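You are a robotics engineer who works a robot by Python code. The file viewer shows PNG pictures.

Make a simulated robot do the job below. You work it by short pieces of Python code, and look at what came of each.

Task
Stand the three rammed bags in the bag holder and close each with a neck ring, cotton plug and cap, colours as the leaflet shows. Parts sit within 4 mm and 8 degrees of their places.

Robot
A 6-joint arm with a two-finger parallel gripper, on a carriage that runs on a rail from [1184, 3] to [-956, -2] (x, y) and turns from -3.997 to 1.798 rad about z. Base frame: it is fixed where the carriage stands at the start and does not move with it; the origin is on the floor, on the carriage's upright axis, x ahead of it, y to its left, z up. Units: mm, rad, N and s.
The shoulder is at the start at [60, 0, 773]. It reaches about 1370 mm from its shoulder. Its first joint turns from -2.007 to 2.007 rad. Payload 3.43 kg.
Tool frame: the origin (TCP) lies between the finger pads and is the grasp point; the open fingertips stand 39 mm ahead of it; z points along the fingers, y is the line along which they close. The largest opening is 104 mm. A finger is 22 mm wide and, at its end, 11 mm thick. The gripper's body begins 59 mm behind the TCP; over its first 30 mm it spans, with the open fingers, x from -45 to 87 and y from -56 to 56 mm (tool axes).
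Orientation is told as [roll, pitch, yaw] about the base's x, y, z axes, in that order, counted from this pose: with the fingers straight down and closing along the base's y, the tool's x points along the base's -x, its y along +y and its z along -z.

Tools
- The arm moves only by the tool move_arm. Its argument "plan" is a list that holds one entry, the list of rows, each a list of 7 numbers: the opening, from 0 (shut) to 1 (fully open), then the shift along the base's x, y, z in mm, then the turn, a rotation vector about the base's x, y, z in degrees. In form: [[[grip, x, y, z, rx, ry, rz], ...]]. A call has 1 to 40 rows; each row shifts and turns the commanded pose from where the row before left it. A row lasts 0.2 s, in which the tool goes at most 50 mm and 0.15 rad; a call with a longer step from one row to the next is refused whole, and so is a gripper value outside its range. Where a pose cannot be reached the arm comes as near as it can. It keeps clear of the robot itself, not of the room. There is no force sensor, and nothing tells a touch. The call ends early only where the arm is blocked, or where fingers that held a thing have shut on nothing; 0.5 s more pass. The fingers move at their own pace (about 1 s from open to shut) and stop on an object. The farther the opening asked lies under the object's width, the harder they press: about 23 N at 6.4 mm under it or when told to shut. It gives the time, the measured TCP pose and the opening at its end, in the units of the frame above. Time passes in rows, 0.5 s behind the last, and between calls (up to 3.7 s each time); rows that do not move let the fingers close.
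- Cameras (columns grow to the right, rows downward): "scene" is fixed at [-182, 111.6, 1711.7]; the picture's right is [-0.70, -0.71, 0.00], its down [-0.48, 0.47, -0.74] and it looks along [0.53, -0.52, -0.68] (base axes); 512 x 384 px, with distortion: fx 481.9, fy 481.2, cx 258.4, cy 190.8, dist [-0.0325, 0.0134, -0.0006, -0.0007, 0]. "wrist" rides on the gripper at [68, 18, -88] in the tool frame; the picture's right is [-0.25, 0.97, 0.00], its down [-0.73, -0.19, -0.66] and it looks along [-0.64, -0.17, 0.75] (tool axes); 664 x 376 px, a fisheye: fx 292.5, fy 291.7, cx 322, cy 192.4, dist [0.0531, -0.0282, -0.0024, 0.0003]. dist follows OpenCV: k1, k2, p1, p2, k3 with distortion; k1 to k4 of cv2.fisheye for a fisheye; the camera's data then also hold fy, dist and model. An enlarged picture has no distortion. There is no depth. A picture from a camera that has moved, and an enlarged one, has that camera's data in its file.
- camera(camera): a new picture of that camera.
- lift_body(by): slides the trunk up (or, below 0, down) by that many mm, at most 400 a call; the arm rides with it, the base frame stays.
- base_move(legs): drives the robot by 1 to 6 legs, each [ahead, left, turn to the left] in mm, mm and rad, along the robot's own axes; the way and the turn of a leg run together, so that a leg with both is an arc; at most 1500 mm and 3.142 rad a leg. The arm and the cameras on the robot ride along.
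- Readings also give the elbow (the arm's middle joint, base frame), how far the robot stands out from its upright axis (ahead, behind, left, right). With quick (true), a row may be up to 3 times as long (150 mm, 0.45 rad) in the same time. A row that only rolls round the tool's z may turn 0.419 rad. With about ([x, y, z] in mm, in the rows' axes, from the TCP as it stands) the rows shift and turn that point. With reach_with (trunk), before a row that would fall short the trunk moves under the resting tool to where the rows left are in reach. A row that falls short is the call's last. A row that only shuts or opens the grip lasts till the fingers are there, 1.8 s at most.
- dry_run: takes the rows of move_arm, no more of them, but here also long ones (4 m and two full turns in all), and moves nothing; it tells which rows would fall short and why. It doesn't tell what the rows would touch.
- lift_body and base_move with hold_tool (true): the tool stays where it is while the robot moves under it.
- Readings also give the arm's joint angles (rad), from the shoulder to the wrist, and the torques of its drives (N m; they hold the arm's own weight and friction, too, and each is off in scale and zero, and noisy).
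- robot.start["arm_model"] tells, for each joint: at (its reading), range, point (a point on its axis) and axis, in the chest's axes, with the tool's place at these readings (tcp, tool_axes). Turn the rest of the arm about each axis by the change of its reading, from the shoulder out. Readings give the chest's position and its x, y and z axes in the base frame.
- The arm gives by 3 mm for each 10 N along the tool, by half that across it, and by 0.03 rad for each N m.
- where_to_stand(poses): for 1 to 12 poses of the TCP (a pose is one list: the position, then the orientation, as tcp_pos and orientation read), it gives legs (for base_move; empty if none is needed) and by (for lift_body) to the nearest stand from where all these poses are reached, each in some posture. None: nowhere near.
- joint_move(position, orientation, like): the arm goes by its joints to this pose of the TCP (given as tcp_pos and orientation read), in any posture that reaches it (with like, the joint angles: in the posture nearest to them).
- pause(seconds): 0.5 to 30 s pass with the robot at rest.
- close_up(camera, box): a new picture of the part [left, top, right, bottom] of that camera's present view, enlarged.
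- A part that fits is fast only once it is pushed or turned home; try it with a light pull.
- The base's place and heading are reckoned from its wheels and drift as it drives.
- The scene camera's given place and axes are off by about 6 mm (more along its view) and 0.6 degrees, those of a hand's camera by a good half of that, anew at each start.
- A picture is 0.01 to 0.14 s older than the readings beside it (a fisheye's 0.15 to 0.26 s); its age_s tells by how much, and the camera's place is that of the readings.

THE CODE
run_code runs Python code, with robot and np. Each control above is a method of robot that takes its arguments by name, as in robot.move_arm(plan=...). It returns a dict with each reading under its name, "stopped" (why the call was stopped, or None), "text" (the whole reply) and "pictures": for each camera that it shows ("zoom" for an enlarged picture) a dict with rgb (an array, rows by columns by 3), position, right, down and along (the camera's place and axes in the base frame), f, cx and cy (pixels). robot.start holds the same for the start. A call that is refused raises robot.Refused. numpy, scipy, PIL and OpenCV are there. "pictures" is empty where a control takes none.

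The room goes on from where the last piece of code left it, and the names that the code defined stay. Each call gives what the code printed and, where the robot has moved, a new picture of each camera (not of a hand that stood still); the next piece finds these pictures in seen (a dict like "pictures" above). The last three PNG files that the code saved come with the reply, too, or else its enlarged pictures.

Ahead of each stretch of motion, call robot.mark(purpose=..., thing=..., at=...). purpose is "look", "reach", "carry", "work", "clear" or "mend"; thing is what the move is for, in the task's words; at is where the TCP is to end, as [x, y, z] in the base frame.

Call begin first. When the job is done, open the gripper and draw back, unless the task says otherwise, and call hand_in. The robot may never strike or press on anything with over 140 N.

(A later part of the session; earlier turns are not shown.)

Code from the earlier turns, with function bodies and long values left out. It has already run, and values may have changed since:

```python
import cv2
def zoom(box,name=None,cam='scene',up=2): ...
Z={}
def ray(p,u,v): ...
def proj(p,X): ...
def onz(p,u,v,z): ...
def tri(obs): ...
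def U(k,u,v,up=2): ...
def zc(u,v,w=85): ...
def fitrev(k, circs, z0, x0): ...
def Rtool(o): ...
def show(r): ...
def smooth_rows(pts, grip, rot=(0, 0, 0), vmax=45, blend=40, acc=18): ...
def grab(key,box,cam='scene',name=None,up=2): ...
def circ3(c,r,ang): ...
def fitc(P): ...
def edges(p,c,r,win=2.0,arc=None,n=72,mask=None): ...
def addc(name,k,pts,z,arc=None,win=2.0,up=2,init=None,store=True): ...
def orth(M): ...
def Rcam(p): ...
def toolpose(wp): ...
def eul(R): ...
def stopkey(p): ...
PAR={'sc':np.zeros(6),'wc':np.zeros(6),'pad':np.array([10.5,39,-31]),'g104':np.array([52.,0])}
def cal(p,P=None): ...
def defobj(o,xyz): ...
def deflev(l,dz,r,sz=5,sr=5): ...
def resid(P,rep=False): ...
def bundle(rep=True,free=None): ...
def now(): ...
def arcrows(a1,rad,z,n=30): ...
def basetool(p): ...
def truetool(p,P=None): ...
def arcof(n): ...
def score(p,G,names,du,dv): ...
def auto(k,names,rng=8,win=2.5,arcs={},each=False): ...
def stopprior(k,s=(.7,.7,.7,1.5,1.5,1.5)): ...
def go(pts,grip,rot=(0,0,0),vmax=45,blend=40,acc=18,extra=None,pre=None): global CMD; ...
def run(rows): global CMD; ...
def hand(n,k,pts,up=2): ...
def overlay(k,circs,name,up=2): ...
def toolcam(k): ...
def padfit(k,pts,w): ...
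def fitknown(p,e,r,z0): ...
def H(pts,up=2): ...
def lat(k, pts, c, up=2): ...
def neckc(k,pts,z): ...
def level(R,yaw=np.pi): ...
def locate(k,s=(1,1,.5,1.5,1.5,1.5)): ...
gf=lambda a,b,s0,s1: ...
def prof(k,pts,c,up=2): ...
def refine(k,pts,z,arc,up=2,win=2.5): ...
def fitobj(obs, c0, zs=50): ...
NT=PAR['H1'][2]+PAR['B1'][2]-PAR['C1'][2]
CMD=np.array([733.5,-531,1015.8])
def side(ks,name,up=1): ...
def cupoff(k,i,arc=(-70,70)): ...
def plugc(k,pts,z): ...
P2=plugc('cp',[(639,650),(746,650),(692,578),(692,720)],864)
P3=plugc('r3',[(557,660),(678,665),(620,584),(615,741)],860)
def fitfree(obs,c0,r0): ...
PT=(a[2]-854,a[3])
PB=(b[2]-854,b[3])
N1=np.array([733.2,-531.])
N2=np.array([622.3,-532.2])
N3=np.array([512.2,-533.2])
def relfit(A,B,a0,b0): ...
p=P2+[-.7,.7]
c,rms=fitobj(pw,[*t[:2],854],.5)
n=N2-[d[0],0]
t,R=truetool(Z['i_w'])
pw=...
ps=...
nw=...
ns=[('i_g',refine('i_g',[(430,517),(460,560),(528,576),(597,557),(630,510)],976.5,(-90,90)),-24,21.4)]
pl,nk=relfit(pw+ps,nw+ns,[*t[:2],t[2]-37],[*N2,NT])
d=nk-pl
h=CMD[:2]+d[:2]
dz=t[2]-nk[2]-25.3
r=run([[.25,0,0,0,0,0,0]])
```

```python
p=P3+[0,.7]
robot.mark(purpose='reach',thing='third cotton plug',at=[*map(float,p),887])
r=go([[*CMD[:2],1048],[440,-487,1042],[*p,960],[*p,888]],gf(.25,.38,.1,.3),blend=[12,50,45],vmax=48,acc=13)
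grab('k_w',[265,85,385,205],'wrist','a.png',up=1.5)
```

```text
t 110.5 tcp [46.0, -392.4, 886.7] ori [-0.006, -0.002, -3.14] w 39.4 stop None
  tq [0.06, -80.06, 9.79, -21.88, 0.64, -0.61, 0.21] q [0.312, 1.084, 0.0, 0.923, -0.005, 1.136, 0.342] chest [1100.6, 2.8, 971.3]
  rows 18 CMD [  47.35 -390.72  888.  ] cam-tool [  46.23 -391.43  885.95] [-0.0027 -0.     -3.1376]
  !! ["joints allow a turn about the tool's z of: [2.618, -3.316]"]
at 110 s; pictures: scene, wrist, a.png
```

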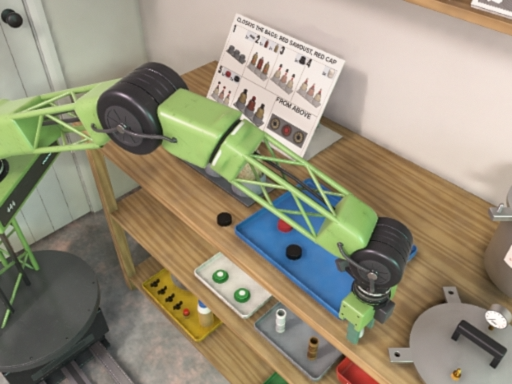

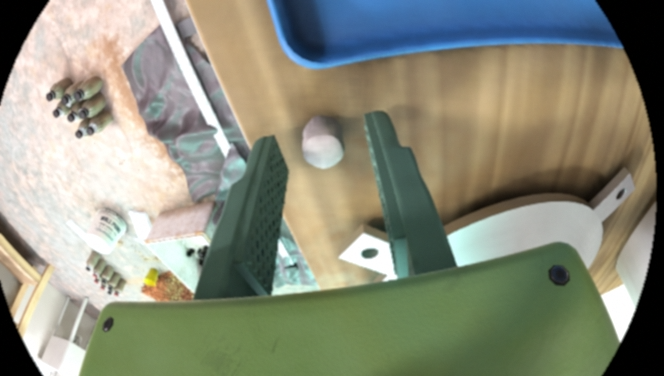

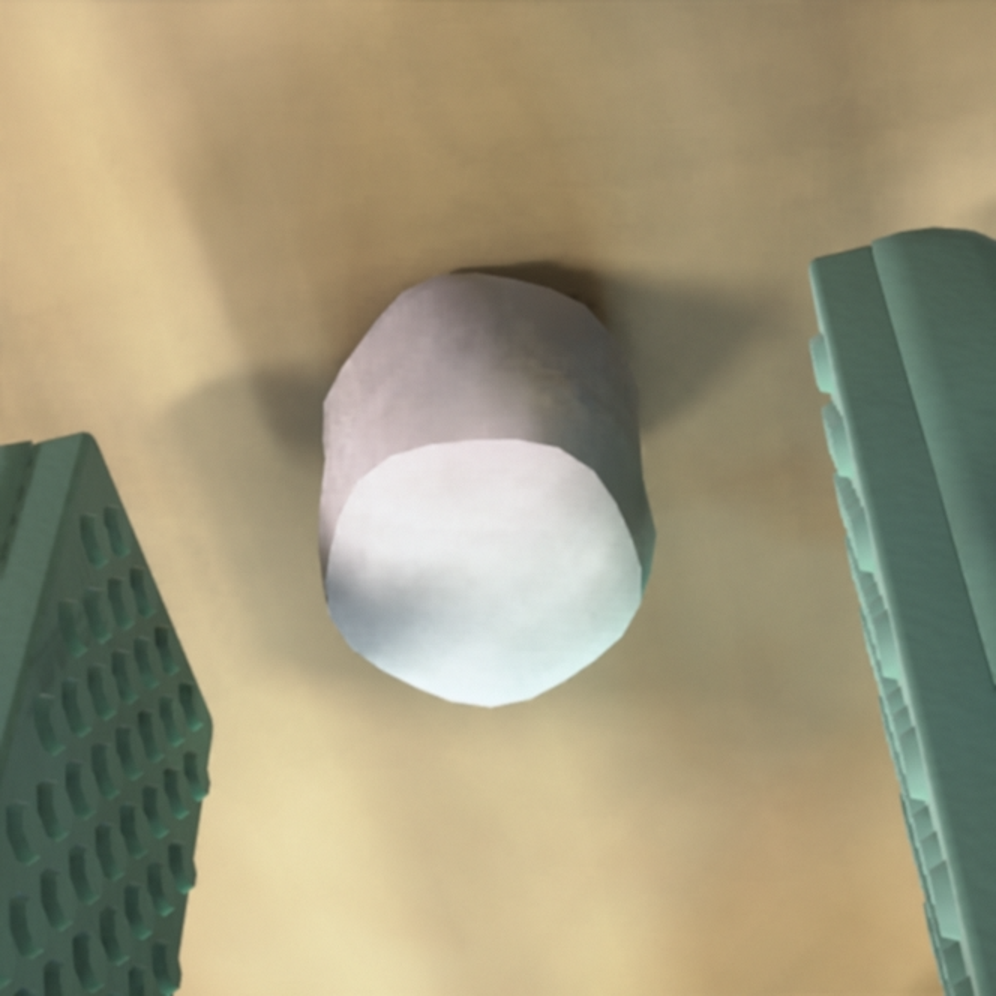

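```python
robot.mark(purpose='reach',thing='third cotton plug',at=[*map(float,p),887])
r=run([[0,0,0,0,0,0,0]]); assert 15<r['gripper_width']<22
n=N3+[-.7,.5]
robot.mark(purpose='carry',thing='third cotton plug',at=[*map(float,n),1025])
r=go([[CMD[0],CMD[1],955],[420,-505,1060],[*n,1060],[*n,1045]],0,blend=[50,60,14],vmax=46,acc=13)
grab('l_w',[275,85,375,185],'wrist','a.png')
grab('l_g',[205,108,290,172],'scene','b.png')
```

```text
t 111.2 tcp [46.0, -392.1, 887.0] ori [-0.006, -0.002, -3.14] w 17.5 stop None
  tq [-1.21, -80.92, 9.23, -22.91, 0.43, -0.67, 0.14] q [0.312, 1.084, 0.0, 0.923, -0.005, 1.136, 0.342] chest [1100.6, 2.9, 971.3]
  rows 1 CMD [  47.35 -390.72  888.  ] cam-tool [  46.21 -391.24  886.26] [-0.0026 -0.0002 -3.1377]
  !! ["joints allow a turn about the tool's z of: [2.618, -3.316]"]
t 114.9 tcp [511.9, -534.2, 1044.4] ori [-0.006, -0.002, -3.14] w 17.5 stop None
  tq [-2.18, -50.76, 8.15, -19.47, 0.87, -0.86, 0.14] q [-0.093, 0.513, 0.0, 1.841, -0.007, 0.789, 0.749] chest [1100.7, 2.9, 971.3]
  rows 16 CMD [ 511.5 -532.7 1045. ] cam-tool [ 510.31 -533.94 1042.25] [-0.0048 -0.0025 -3.1377]
  !! ["joints allow a turn about the tool's z of: [2.269, -3.665]"]
at 115 s; pictures: scene, wrist, a.png, b.png
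```

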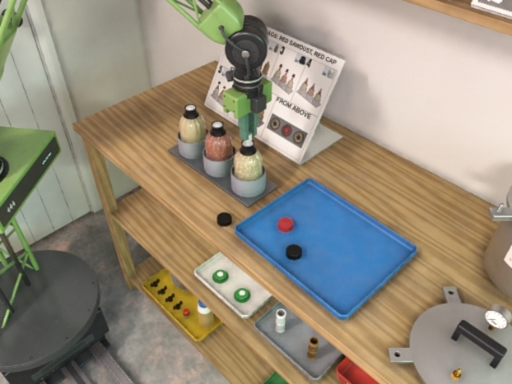

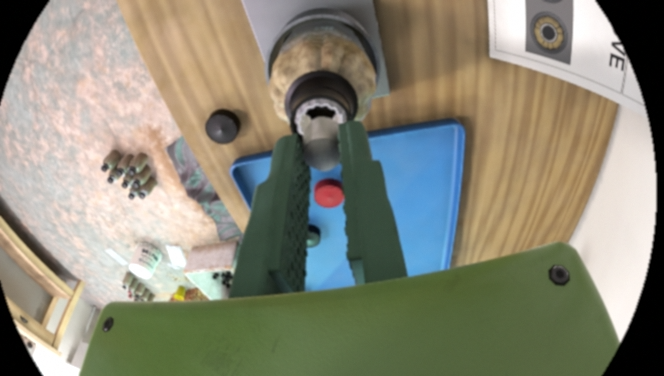

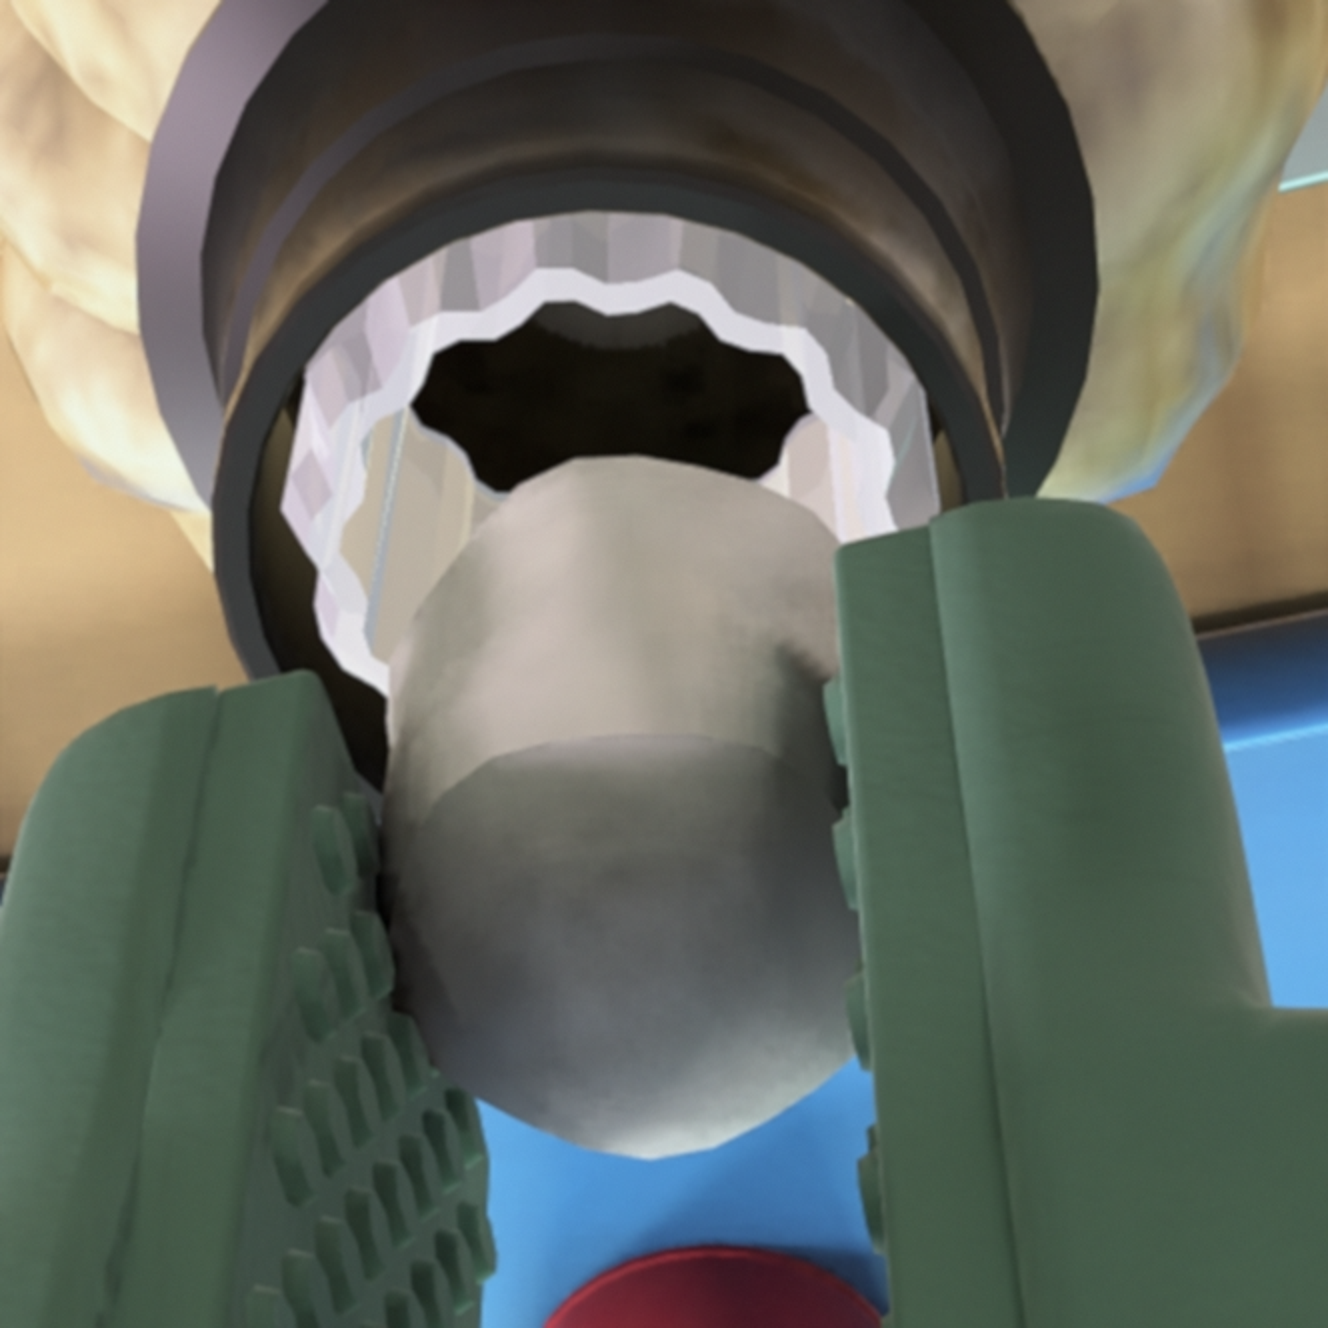

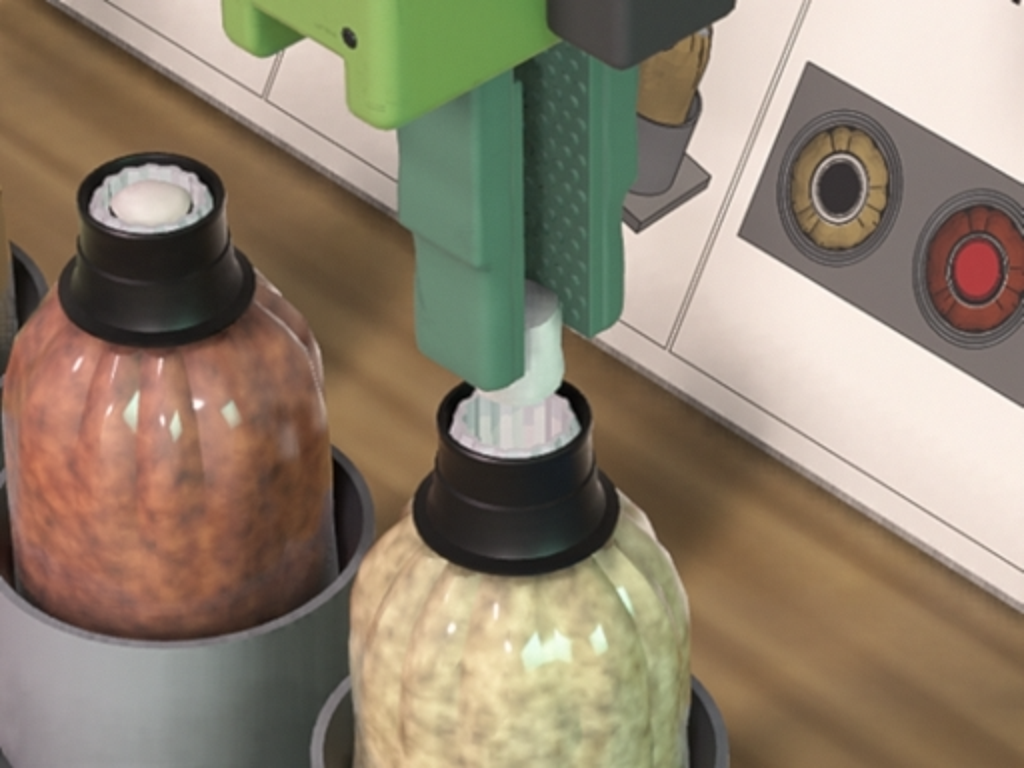

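```python
t,R=truetool(Z['l_w'])
pw=[('l_w',H([(435,800),(495,760),(570,738),(660,735),(760,745),(820,785),(850,1065),(790,1106),(715,1148),(650,1160),(570,1144),(480,1100),(415,1020)]),*PT),('l_w',H([(388,680),(420,605),(470,540),(520,485),(580,459),(650,456),(740,477),(810,512)]),*PB)]
ps=[('l_g',H([(527,281),(542,286),(556,296),(561,310)]),*PT),('l_g',H([(479,393),(495,403),(517,407),(542,402),(562,380)]),*PB)]
nw=[('l_w',H([(548,268),(690,272),(808,330),(888,435),(420,324),(341,415),(314,530),(355,668)]),0,12.04),('l_w',refine('l_w',[(135,250),(165,95),(1099,260),(1058,80),(165,420)],976.5,[(-90,-50),(50,90)]),-24,21.35)]
ns=[('l_g',refine('l_g',[(412,510),(445,558),(516,577),(588,557),(621,506)],976.5,(-90,90)),-24,21.35)]
pl,nk=relfit(pw+ps,nw+ns,[*t[:2],t[2]-37],[*N3,NT]); d=nk-pl; print(t); assert np.linalg.norm(d[:2])<3.5
h=CMD[:2]+d[:2]; dz=t[2]-nk[2]-25.8
robot.mark(purpose='carry',thing='third cotton plug',at=[*map(float,h),1025])
r=go([[*h,CMD[2]-5],[*h,CMD[2]-dz]],0,vmax=5,acc=4,blend=2)
grab('m_w',[275,95,375,195],'wrist'); grab('m_g',[205,110,290,174],'scene')
assert abs(r['tcp_pos'][2]-(t[2]-dz))<2.2
robot.mark(purpose='clear',thing='third cotton plug',at=[*map(float,h),1025])
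r=run([[.25,0,0,0,0,0,0]])
grab('m2_w',[275,95,375,195],'wrist'); grab('m2_g',[205,110,290,174],'scene')
side(['m_w','m2_w'],'a.png'); side(['m_g','m2_g'],'b.png',1.5)
```

```text
held [ 512.61 -533.84 1006.6 ] target [ 513.34 -532.78 1000.15] cam off [-0.61 -0.23 -0.78] rms 0.24 d [ 0.73  1.07 -6.45]
[ 511.5  -534.13 1043.86]
t 116.1 tcp [512.0, -533.0, 1026.5] ori [-0.006, -0.002, -3.14] w 17.5 stop None
  tq [-2.47, -54.35, 9.53, -18.65, 0.75, -0.68, 0.38] q [-0.091, 0.527, 0.0, 1.861, -0.007, 0.754, 0.749] chest [1100.6, 2.8, 971.3]
  rows 5 CMD [ 512.23 -531.63 1027.09] cam-tool [ 512.   -532.48 1024.06] [-0.0029 -0.0016 -3.1382]
  !! ["joints allow a turn about the tool's z of: [2.269, -3.665]"]
t 116.7 tcp [512.1, -532.9, 1026.8] ori [-0.006, -0.002, -3.14] w 26.2 stop None
  tq [-1.6, -51.86, 7.2, -19.37, 0.56, -0.69, 0.37] q [-0.091, 0.527, 0.0, 1.861, -0.007, 0.754, 0.749] chest [1100.7, 2.8, 971.3]
  rows 1 CMD [ 512.23 -531.63 1027.09] cam-tool [ 512.1  -532.51 1024.45] [-0.0026 -0.0015 -3.138 ]
  !! ["joints allow a turn about the tool's z of: [2.269, -3.665]"]
at 117 s; pictures: scene, wrist, a.png, b.png
```

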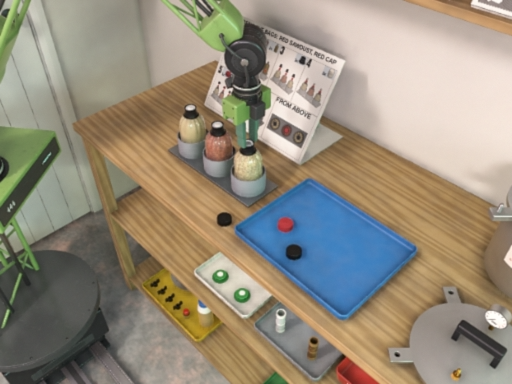

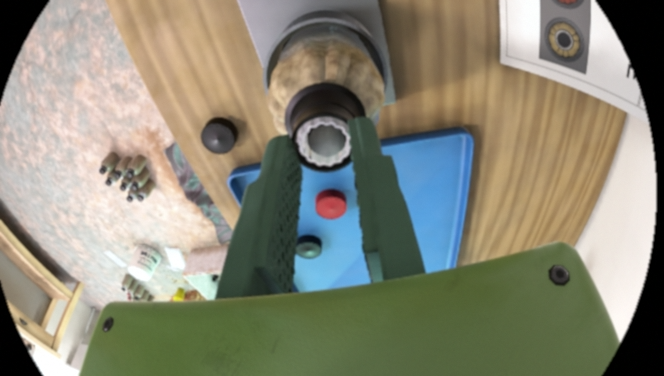

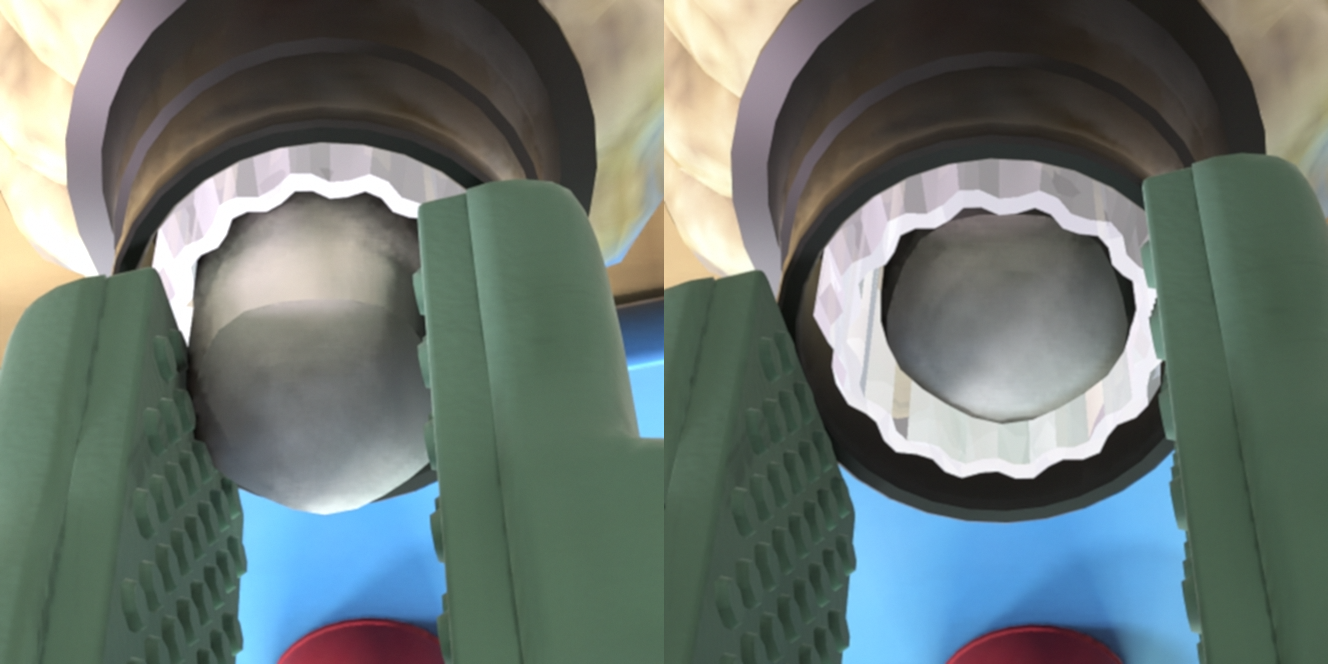

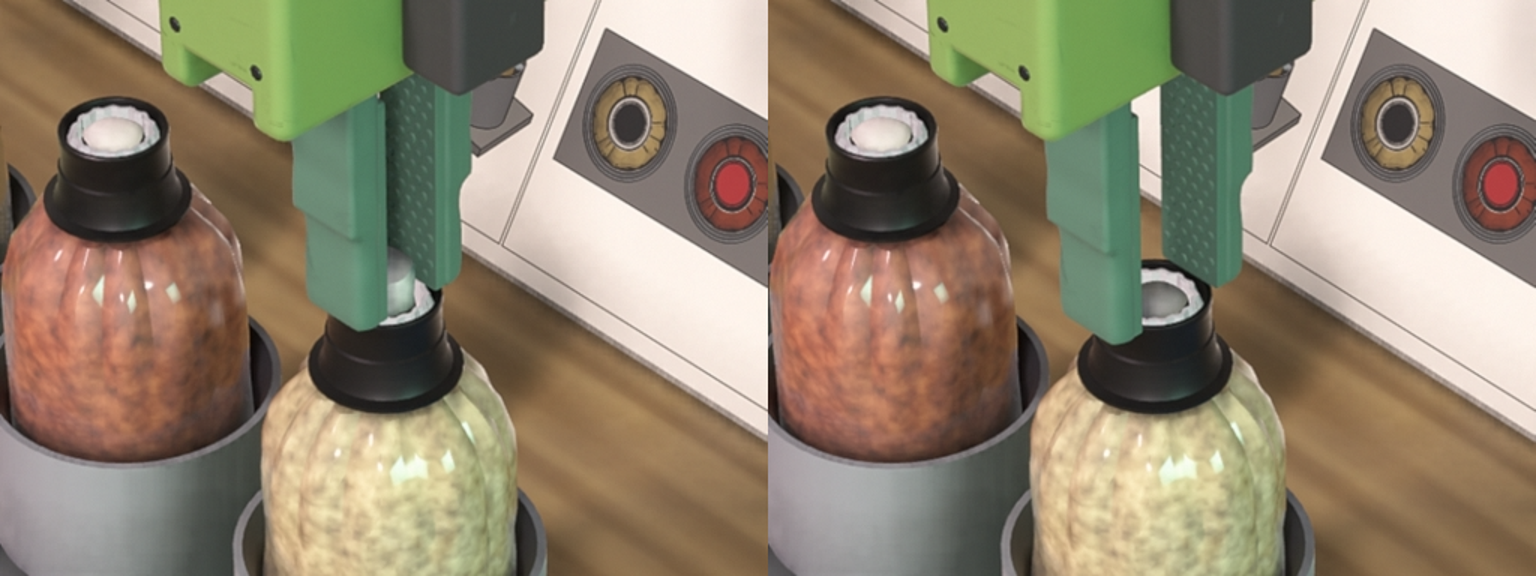

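```python
p=PAR['C2'][:2]+[0,.5]
robot.mark(purpose='reach',thing='first black cap',at=[*map(float,p),882])
r=go([[*CMD[:2],1048],[p[0],p[1],1035],[*p,960],[*p,882.5]],gf(.25,.48,.2,.45),blend=[12,55,20],vmax=40,acc=12)
grab('n_w',[255,80,395,220],'wrist','a.png',up=1.5)
grab('n_g',[182,180,267,244],'scene','b.png')
```

```text
t 119.3 tcp [465.1, -408.0, 880.1] ori [0.0, -0.003, -3.138] w 49.7 stop None
  tq [-1.86, -56.9, 9.81, -15.25, 0.63, -0.73, 0.45] q [0.087, 0.654, 0.0, 2.042, -0.005, 0.443, 0.569] chest [1100.6, 2.8, 971.3]
  rows 11 CMD [ 466.14 -407.25  882.5 ] cam-tool [ 465.21 -408.21  880.18] [-0.0007 -0.0025 -3.1377]
  !! ["joints allow a turn about the tool's z of: [2.443, -3.491]"]
at 119 s; pictures: scene, wrist, a.png, b.png
```

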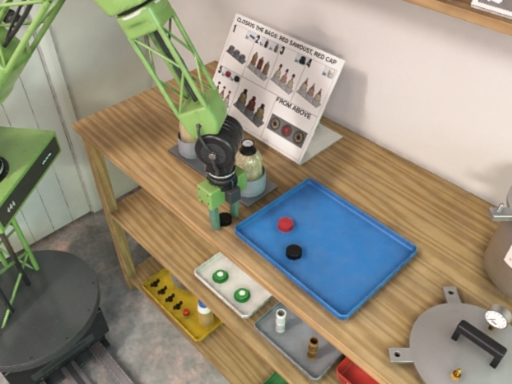

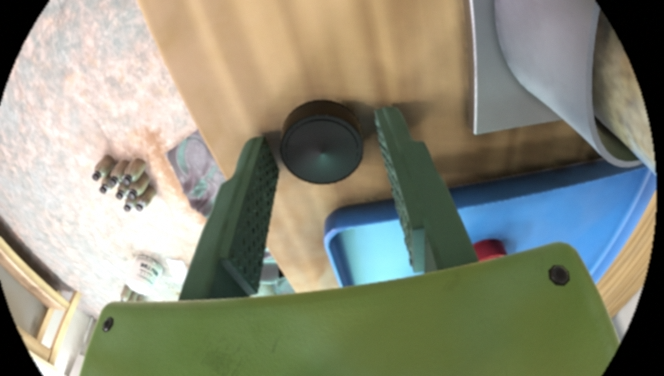

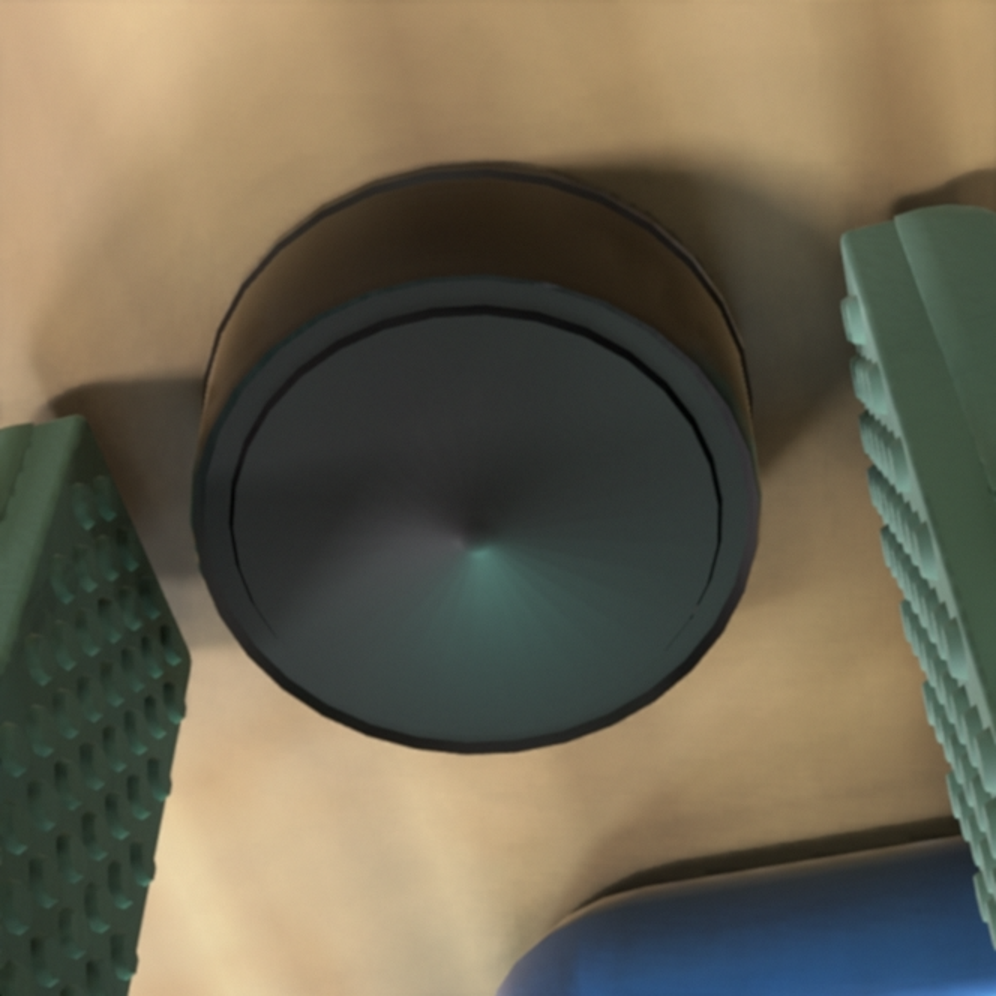

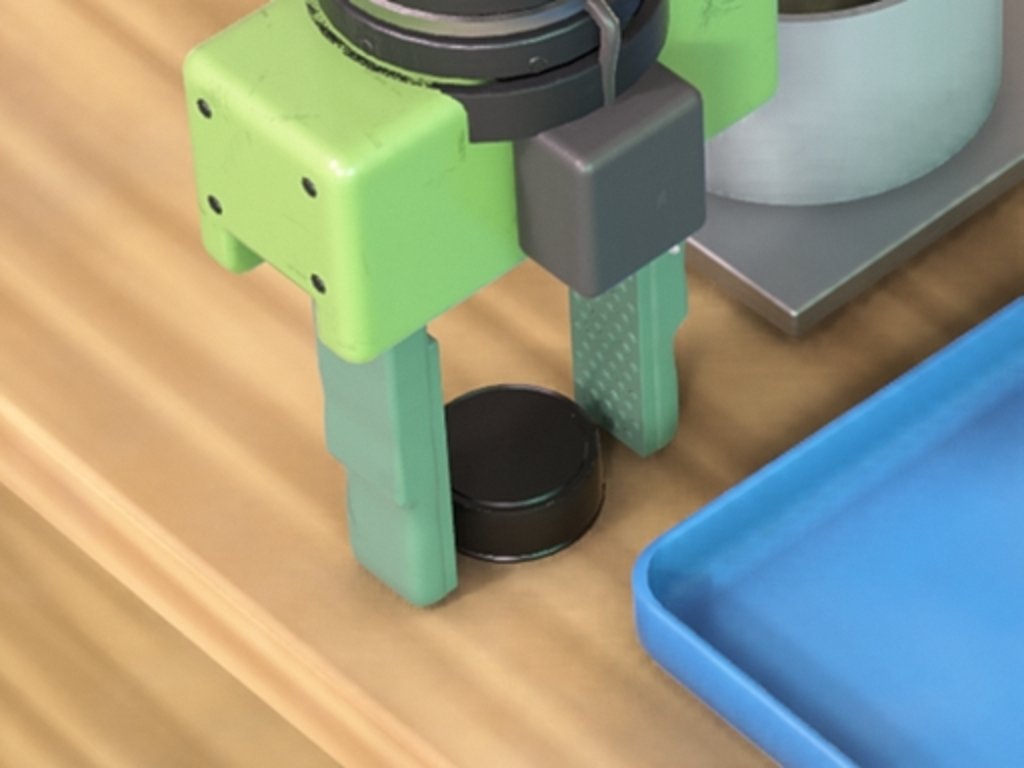

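```python
t,R=truetool(Z['n_w'])
cw=[('n_w',refine('n_w',[(191,520),(270,680),(480,755),(680,682),(761,505)],864.3,(100,260),1.5),14.28,18.2),('n_w',refine('n_w',[(215,335),(310,212),(470,162),(640,205),(740,340)],850.2,(-70,70),1.5),.15,18.96)]
c,rms=fitobj(cw,[*t[:2],850],1); d=c-t; print(c,rms,d); assert np.abs(d[:2]).max()<2.5
robot.mark(purpose='reach',thing='first black cap',at=list(map(float,t)))
r=run([[0,0,0,0,0,0,0]]); assert 33<r['gripper_width']<40
n=N1+[.5-d[0],.5]
robot.mark(purpose='carry',thing='first black cap',at=[*map(float,n),1020])
r=go([[CMD[0],CMD[1],975],[540,-435,1055],[*n,1054],[*n,1040]],0,blend=[45,50,14],vmax=42,acc=13)
grab('o_w',[255,55,395,205],'wrist','a.png')
grab('o_g',[148,72,233,136],'scene','b.png')
```

```text
[ 466.83 -407.49  848.23] 0.1 [  1.7    0.56 -31.89]
t 120.1 tcp [465.2, -408.0, 880.3] ori [0.0, -0.003, -3.138] w 36.3 stop None
  tq [-1.79, -57.26, 9.92, -14.58, 0.45, -0.55, 0.31] q [0.087, 0.654, 0.0, 2.042, -0.005, 0.443, 0.571] chest [1100.6, 2.8, 971.3]
  rows 1 CMD [ 466.14 -407.25  882.5 ] cam-tool [ 465.28 -408.22  880.4 ] [-0.0005 -0.0028 -3.1377]
  !! ["joints allow a turn about the tool's z of: [2.443, -3.491]"]
t 123.3 tcp [733.9, -529.3, 1039.7] ori [0.0, -0.003, -3.138] w 36.3 stop None
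  tq [-2.06, -43.3, 10.34, -17.48, 0.66, -0.63, 0.22] q [-0.344, 0.36, 0.0, 2.162, -0.003, 0.62, 0.998] chest [1100.7, 2.9, 971.3]
  rows 14 CMD [ 732.  -530.5 1040. ] cam-tool [ 730.89 -531.23 1039.55] [-0.0007 -0.0036 -3.1359]
  !! ["joints allow a turn about the tool's z of: [1.92, -4.014]"]
at 123 s; pictures: scene, wrist, a.png, b.png
```

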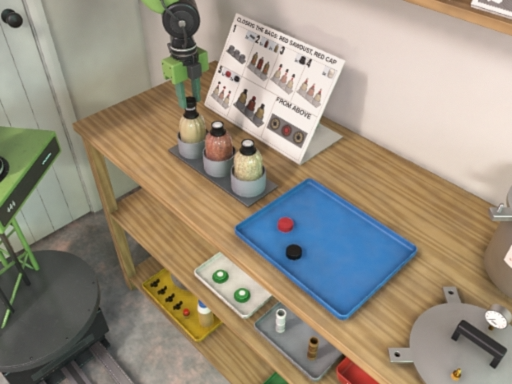

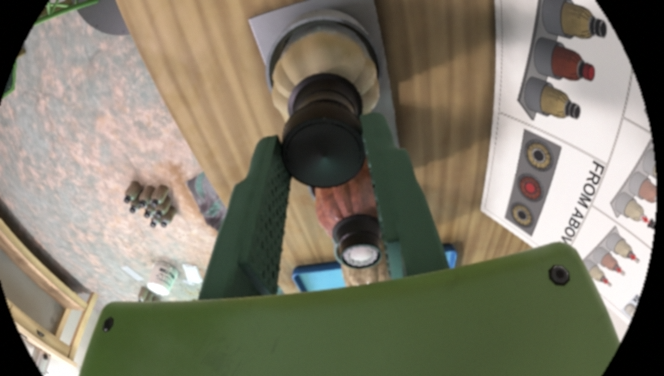

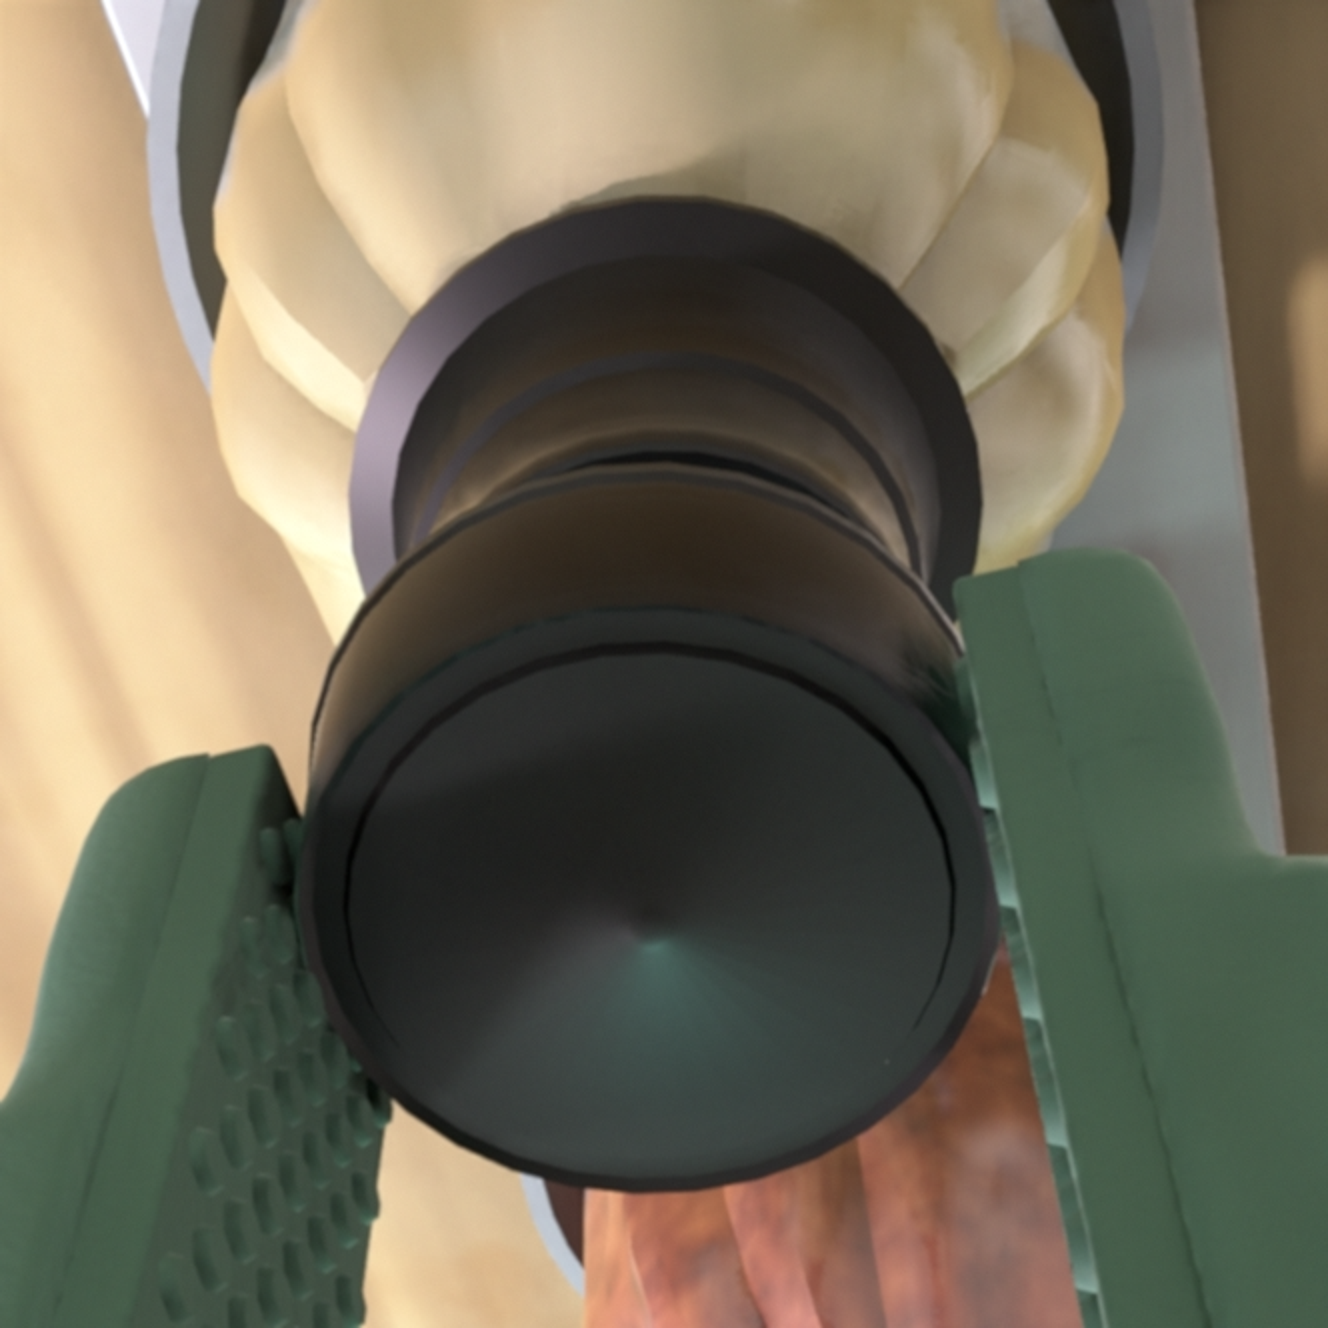

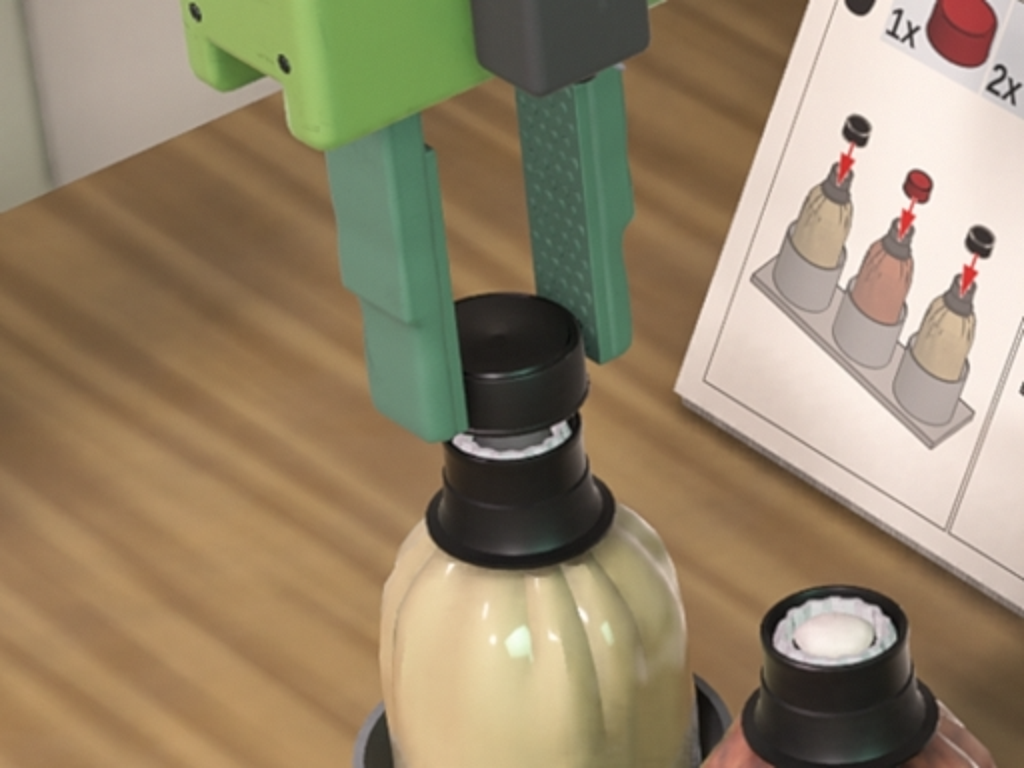

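```python
t,R=truetool(Z['o_w']); zc_=t[2]-31
cw=[('o_w',refine('o_w',[(395,1102),(500,1166),(660,1194),(830,1152),(950,1055)],zc_+14.3,(125,235)),14.28,18.2),('o_w',H([(312,720),(332,660),(365,600),(440,527),(540,480),(655,463),(780,484),(880,540),(950,625)]),.15,18.96)]
cs=[('o_g',H([(458,301),(480,294),(505,291),(535,295),(560,305),(578,322)]),14.28,18.2),('o_g',H([(470,430),(505,437),(545,430),(575,412),(590,385)]),.15,18.96)]
nw=[('o_w',refine('o_w',[(348,500),(410,320),(665,195),(900,295),(984,495)],976.5,(-90,90)),-24,21.3)]
ns=[('o_g',refine('o_g',[(426,513),(455,556),(520,570),(585,552),(616,505)],976.5,(-90,90)),-24,21.3)]
pl,nk=relfit(cw+cs,nw+ns,[*t[:2],zc_],[*N1,NT]); d=nk-pl; print(t,R.T@(pl-t))
print('wrist only',fitobj(nw,[*N1,NT],.5)[0]-fitobj(cw,[*t[:2],zc_],.5)[0])
print('top/bottom',fitobj(cw[:1],pl,.01),fitobj(cw[1:],pl,.01))
```

```text
held [ 734.68 -529.95 1010.57] target [ 734.66 -530.67 1000.97] cam off [ 1.47 -3.1  -3.74] rms 0.38 d [-0.02 -0.71 -9.6 ]
[ 733.15 -529.78 1039.66] [ 1.63  0.19 29.09]
wrist only [ -0.21  -0.98 -10.01]
top/bottom (array([ 734.69, -529.85, 1010.57]), np.float64(0.04)) (array([ 734.78, -529.84, 1010.57]), np.float64(0.09))
at 123 s; pictures: none, as the robot has not moved
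```

```python
h=CMD[:2]+[-.1,-.75]; z0=CMD[2]
robot.mark(purpose='work',thing='first black cap',at=[*map(float,h),1019])
r=go([[*h,z0-6],[*h,z0-27]],0,vmax=5,acc=4,blend=2)
grab('p_w',[255,55,395,205],'wrist','a.png'); grab('p_g',[148,80,233,144],'scene','b.png')
```

```text
t 124.9 tcp [731.8, -531.1, 1018.7] ori [0.001, -0.003, -3.139] w 36.3 stop None
  tq [-2.63, -30.25, 10.84, -11.73, 0.58, -0.55, 0.11] q [-0.344, 0.386, 0.0, 2.18, -0.003, 0.574, 0.998] chest [1100.1, 4.4, 972.2]
  rows 7 CMD [ 731.9  -531.25 1013.  ] cam-tool [ 732.2  -530.46 1017.36] [ 0.001  -0.0026 -3.1377]
  !! ["joints allow a turn about the tool's z of: [1.92, -4.014]"]
at 125 s; pictures: scene, wrist, a.png, b.png
```

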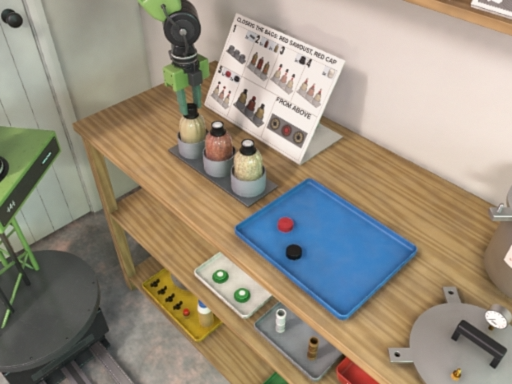

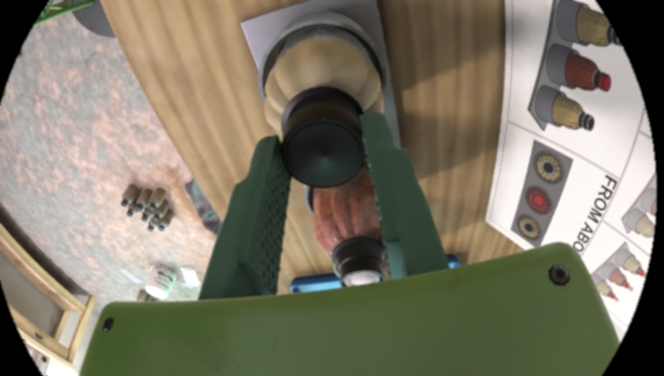

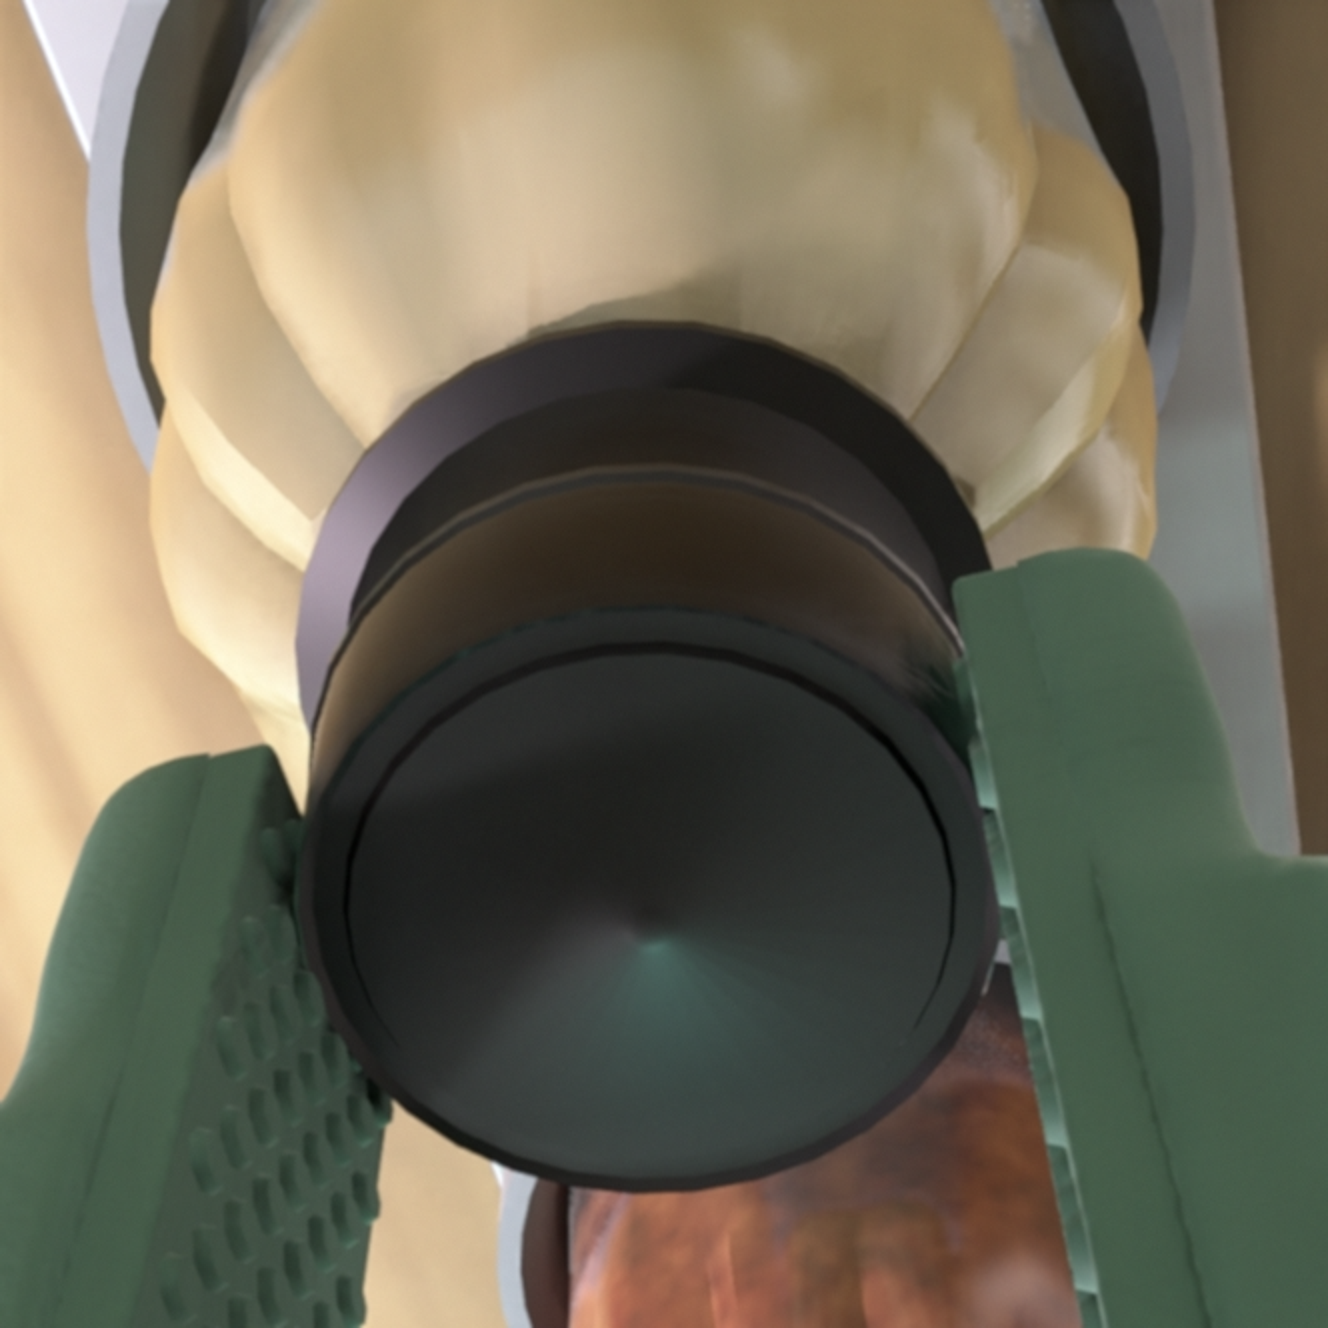

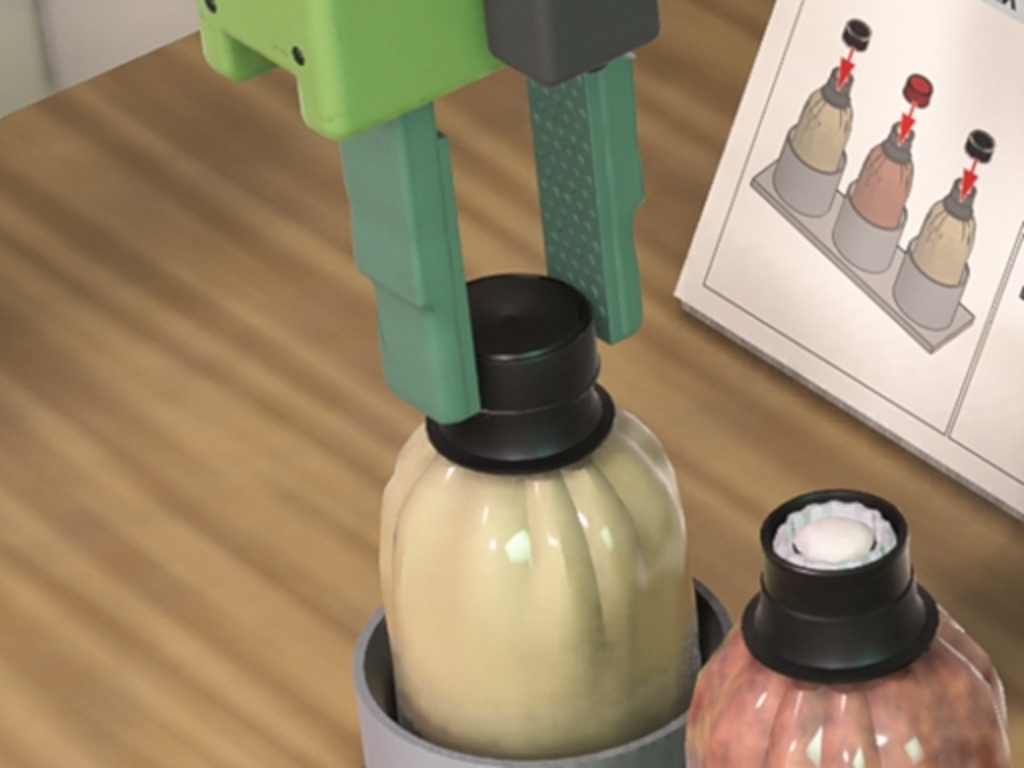

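```python
robot.mark(purpose='work',thing='first black cap',at=[*map(float,h),1019])
r=run([[0,0,0,-2.5,0,0,0]])
grab('q_w',[255,55,395,205],'wrist'); grab('q_g',[148,80,233,144],'scene')
r=run([[0,0,0,6.5,0,0,0],[0,0,0,5,0,0,0]])
grab('q2_w',[255,55,395,205],'wrist'); grab('q2_g',[148,80,233,144],'scene'); grab('q2_h',[245,0,410,110],'wrist')
side(['q_w','q2_w'],'a.png'); side(['p_g','q_g','q2_g'],'b.png',1.2)
def shift(k1,k2,box):
    x0,y0,x1,y1=box; a=Z[k1]['rgb'][y0:y1,x0:x1]; b=Z[k2]['rgb'][y0-12:y1+12,x0-12:x1+12]
    m=cv2.matchTemplate(cv2.resize(b,None,fx=4,fy=4),cv2.resize(a,None,fx=4,fy=4),cv2.TM_CCOEFF_NORMED); _,v,_,l=cv2.minMaxLoc(m); return np.array(l)/4-12,round(v,2)
for a,b in (('p_g','q_g'),('q_g','q2_g')): print('cap',shift(a,b,(245,135,305,200)),'bag',shift(a,b,(215,240,320,300)))
cupoff('q2_h','1')
```

```text
t 125.3 tcp [731.8, -531.1, 1018.5] ori [0.001, -0.003, -3.139] w 36.3 stop None
  tq [-2.24, -26.82, 9.52, -7.44, 0.75, -0.71, 0.22] q [-0.344, 0.386, 0.0, 2.18, -0.003, 0.572, 0.998] chest [1100.2, 4.5, 972.1]
  rows 1 CMD [ 731.9  -531.25 1010.5 ] cam-tool [ 732.25 -530.42 1017.19] [ 0.0018 -0.0033 -3.1378]
  !! ["joints allow a turn about the tool's z of: [1.92, -4.014]"]
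t 125.9 tcp [731.8, -531.2, 1019.1] ori [-0.002, -0.002, -3.138] w 36.3 stop None
  tq [-1.98, -44.93, 8.08, -18.09, 0.72, -0.73, 0.31] q [-0.344, 0.382, 0.0, 2.178, -0.005, 0.579, 1.0] chest [1099.6, 3.2, 970.0]
  rows 2 CMD [ 731.9  -531.25 1022.  ] cam-tool [ 731.52 -531.01 1018.45] [-0.0008 -0.0035 -3.1375]
  !! ["joints allow a turn about the tool's z of: [1.92, -4.014]"]
cap (array([0.  , 0.25]), 1.0) bag (array([0., 0.]), 1.0)
cap (array([-0.25, -1.  ]), 0.99) bag (array([0., 0.]), 1.0)
h1 q2_h shift -3 0 n 28 xy [ 732.74 -530.14] dia 89.08 rms 0.04
h1b q2_h shift -3 0 n 18 xy [ 732.64 -530.04] dia 89.29 rms 0.03
   q2_h cup-tool [   0.97    1.05 -158.8 ] 0.04 zfixed [   0.98    1.05 -158.63] 0.05 t [ 731.73 -531.15 1018.94] [   -1.39    -2.76 -3137.77]
at 126 s; pictures: scene, wrist, a.png, b.png
```

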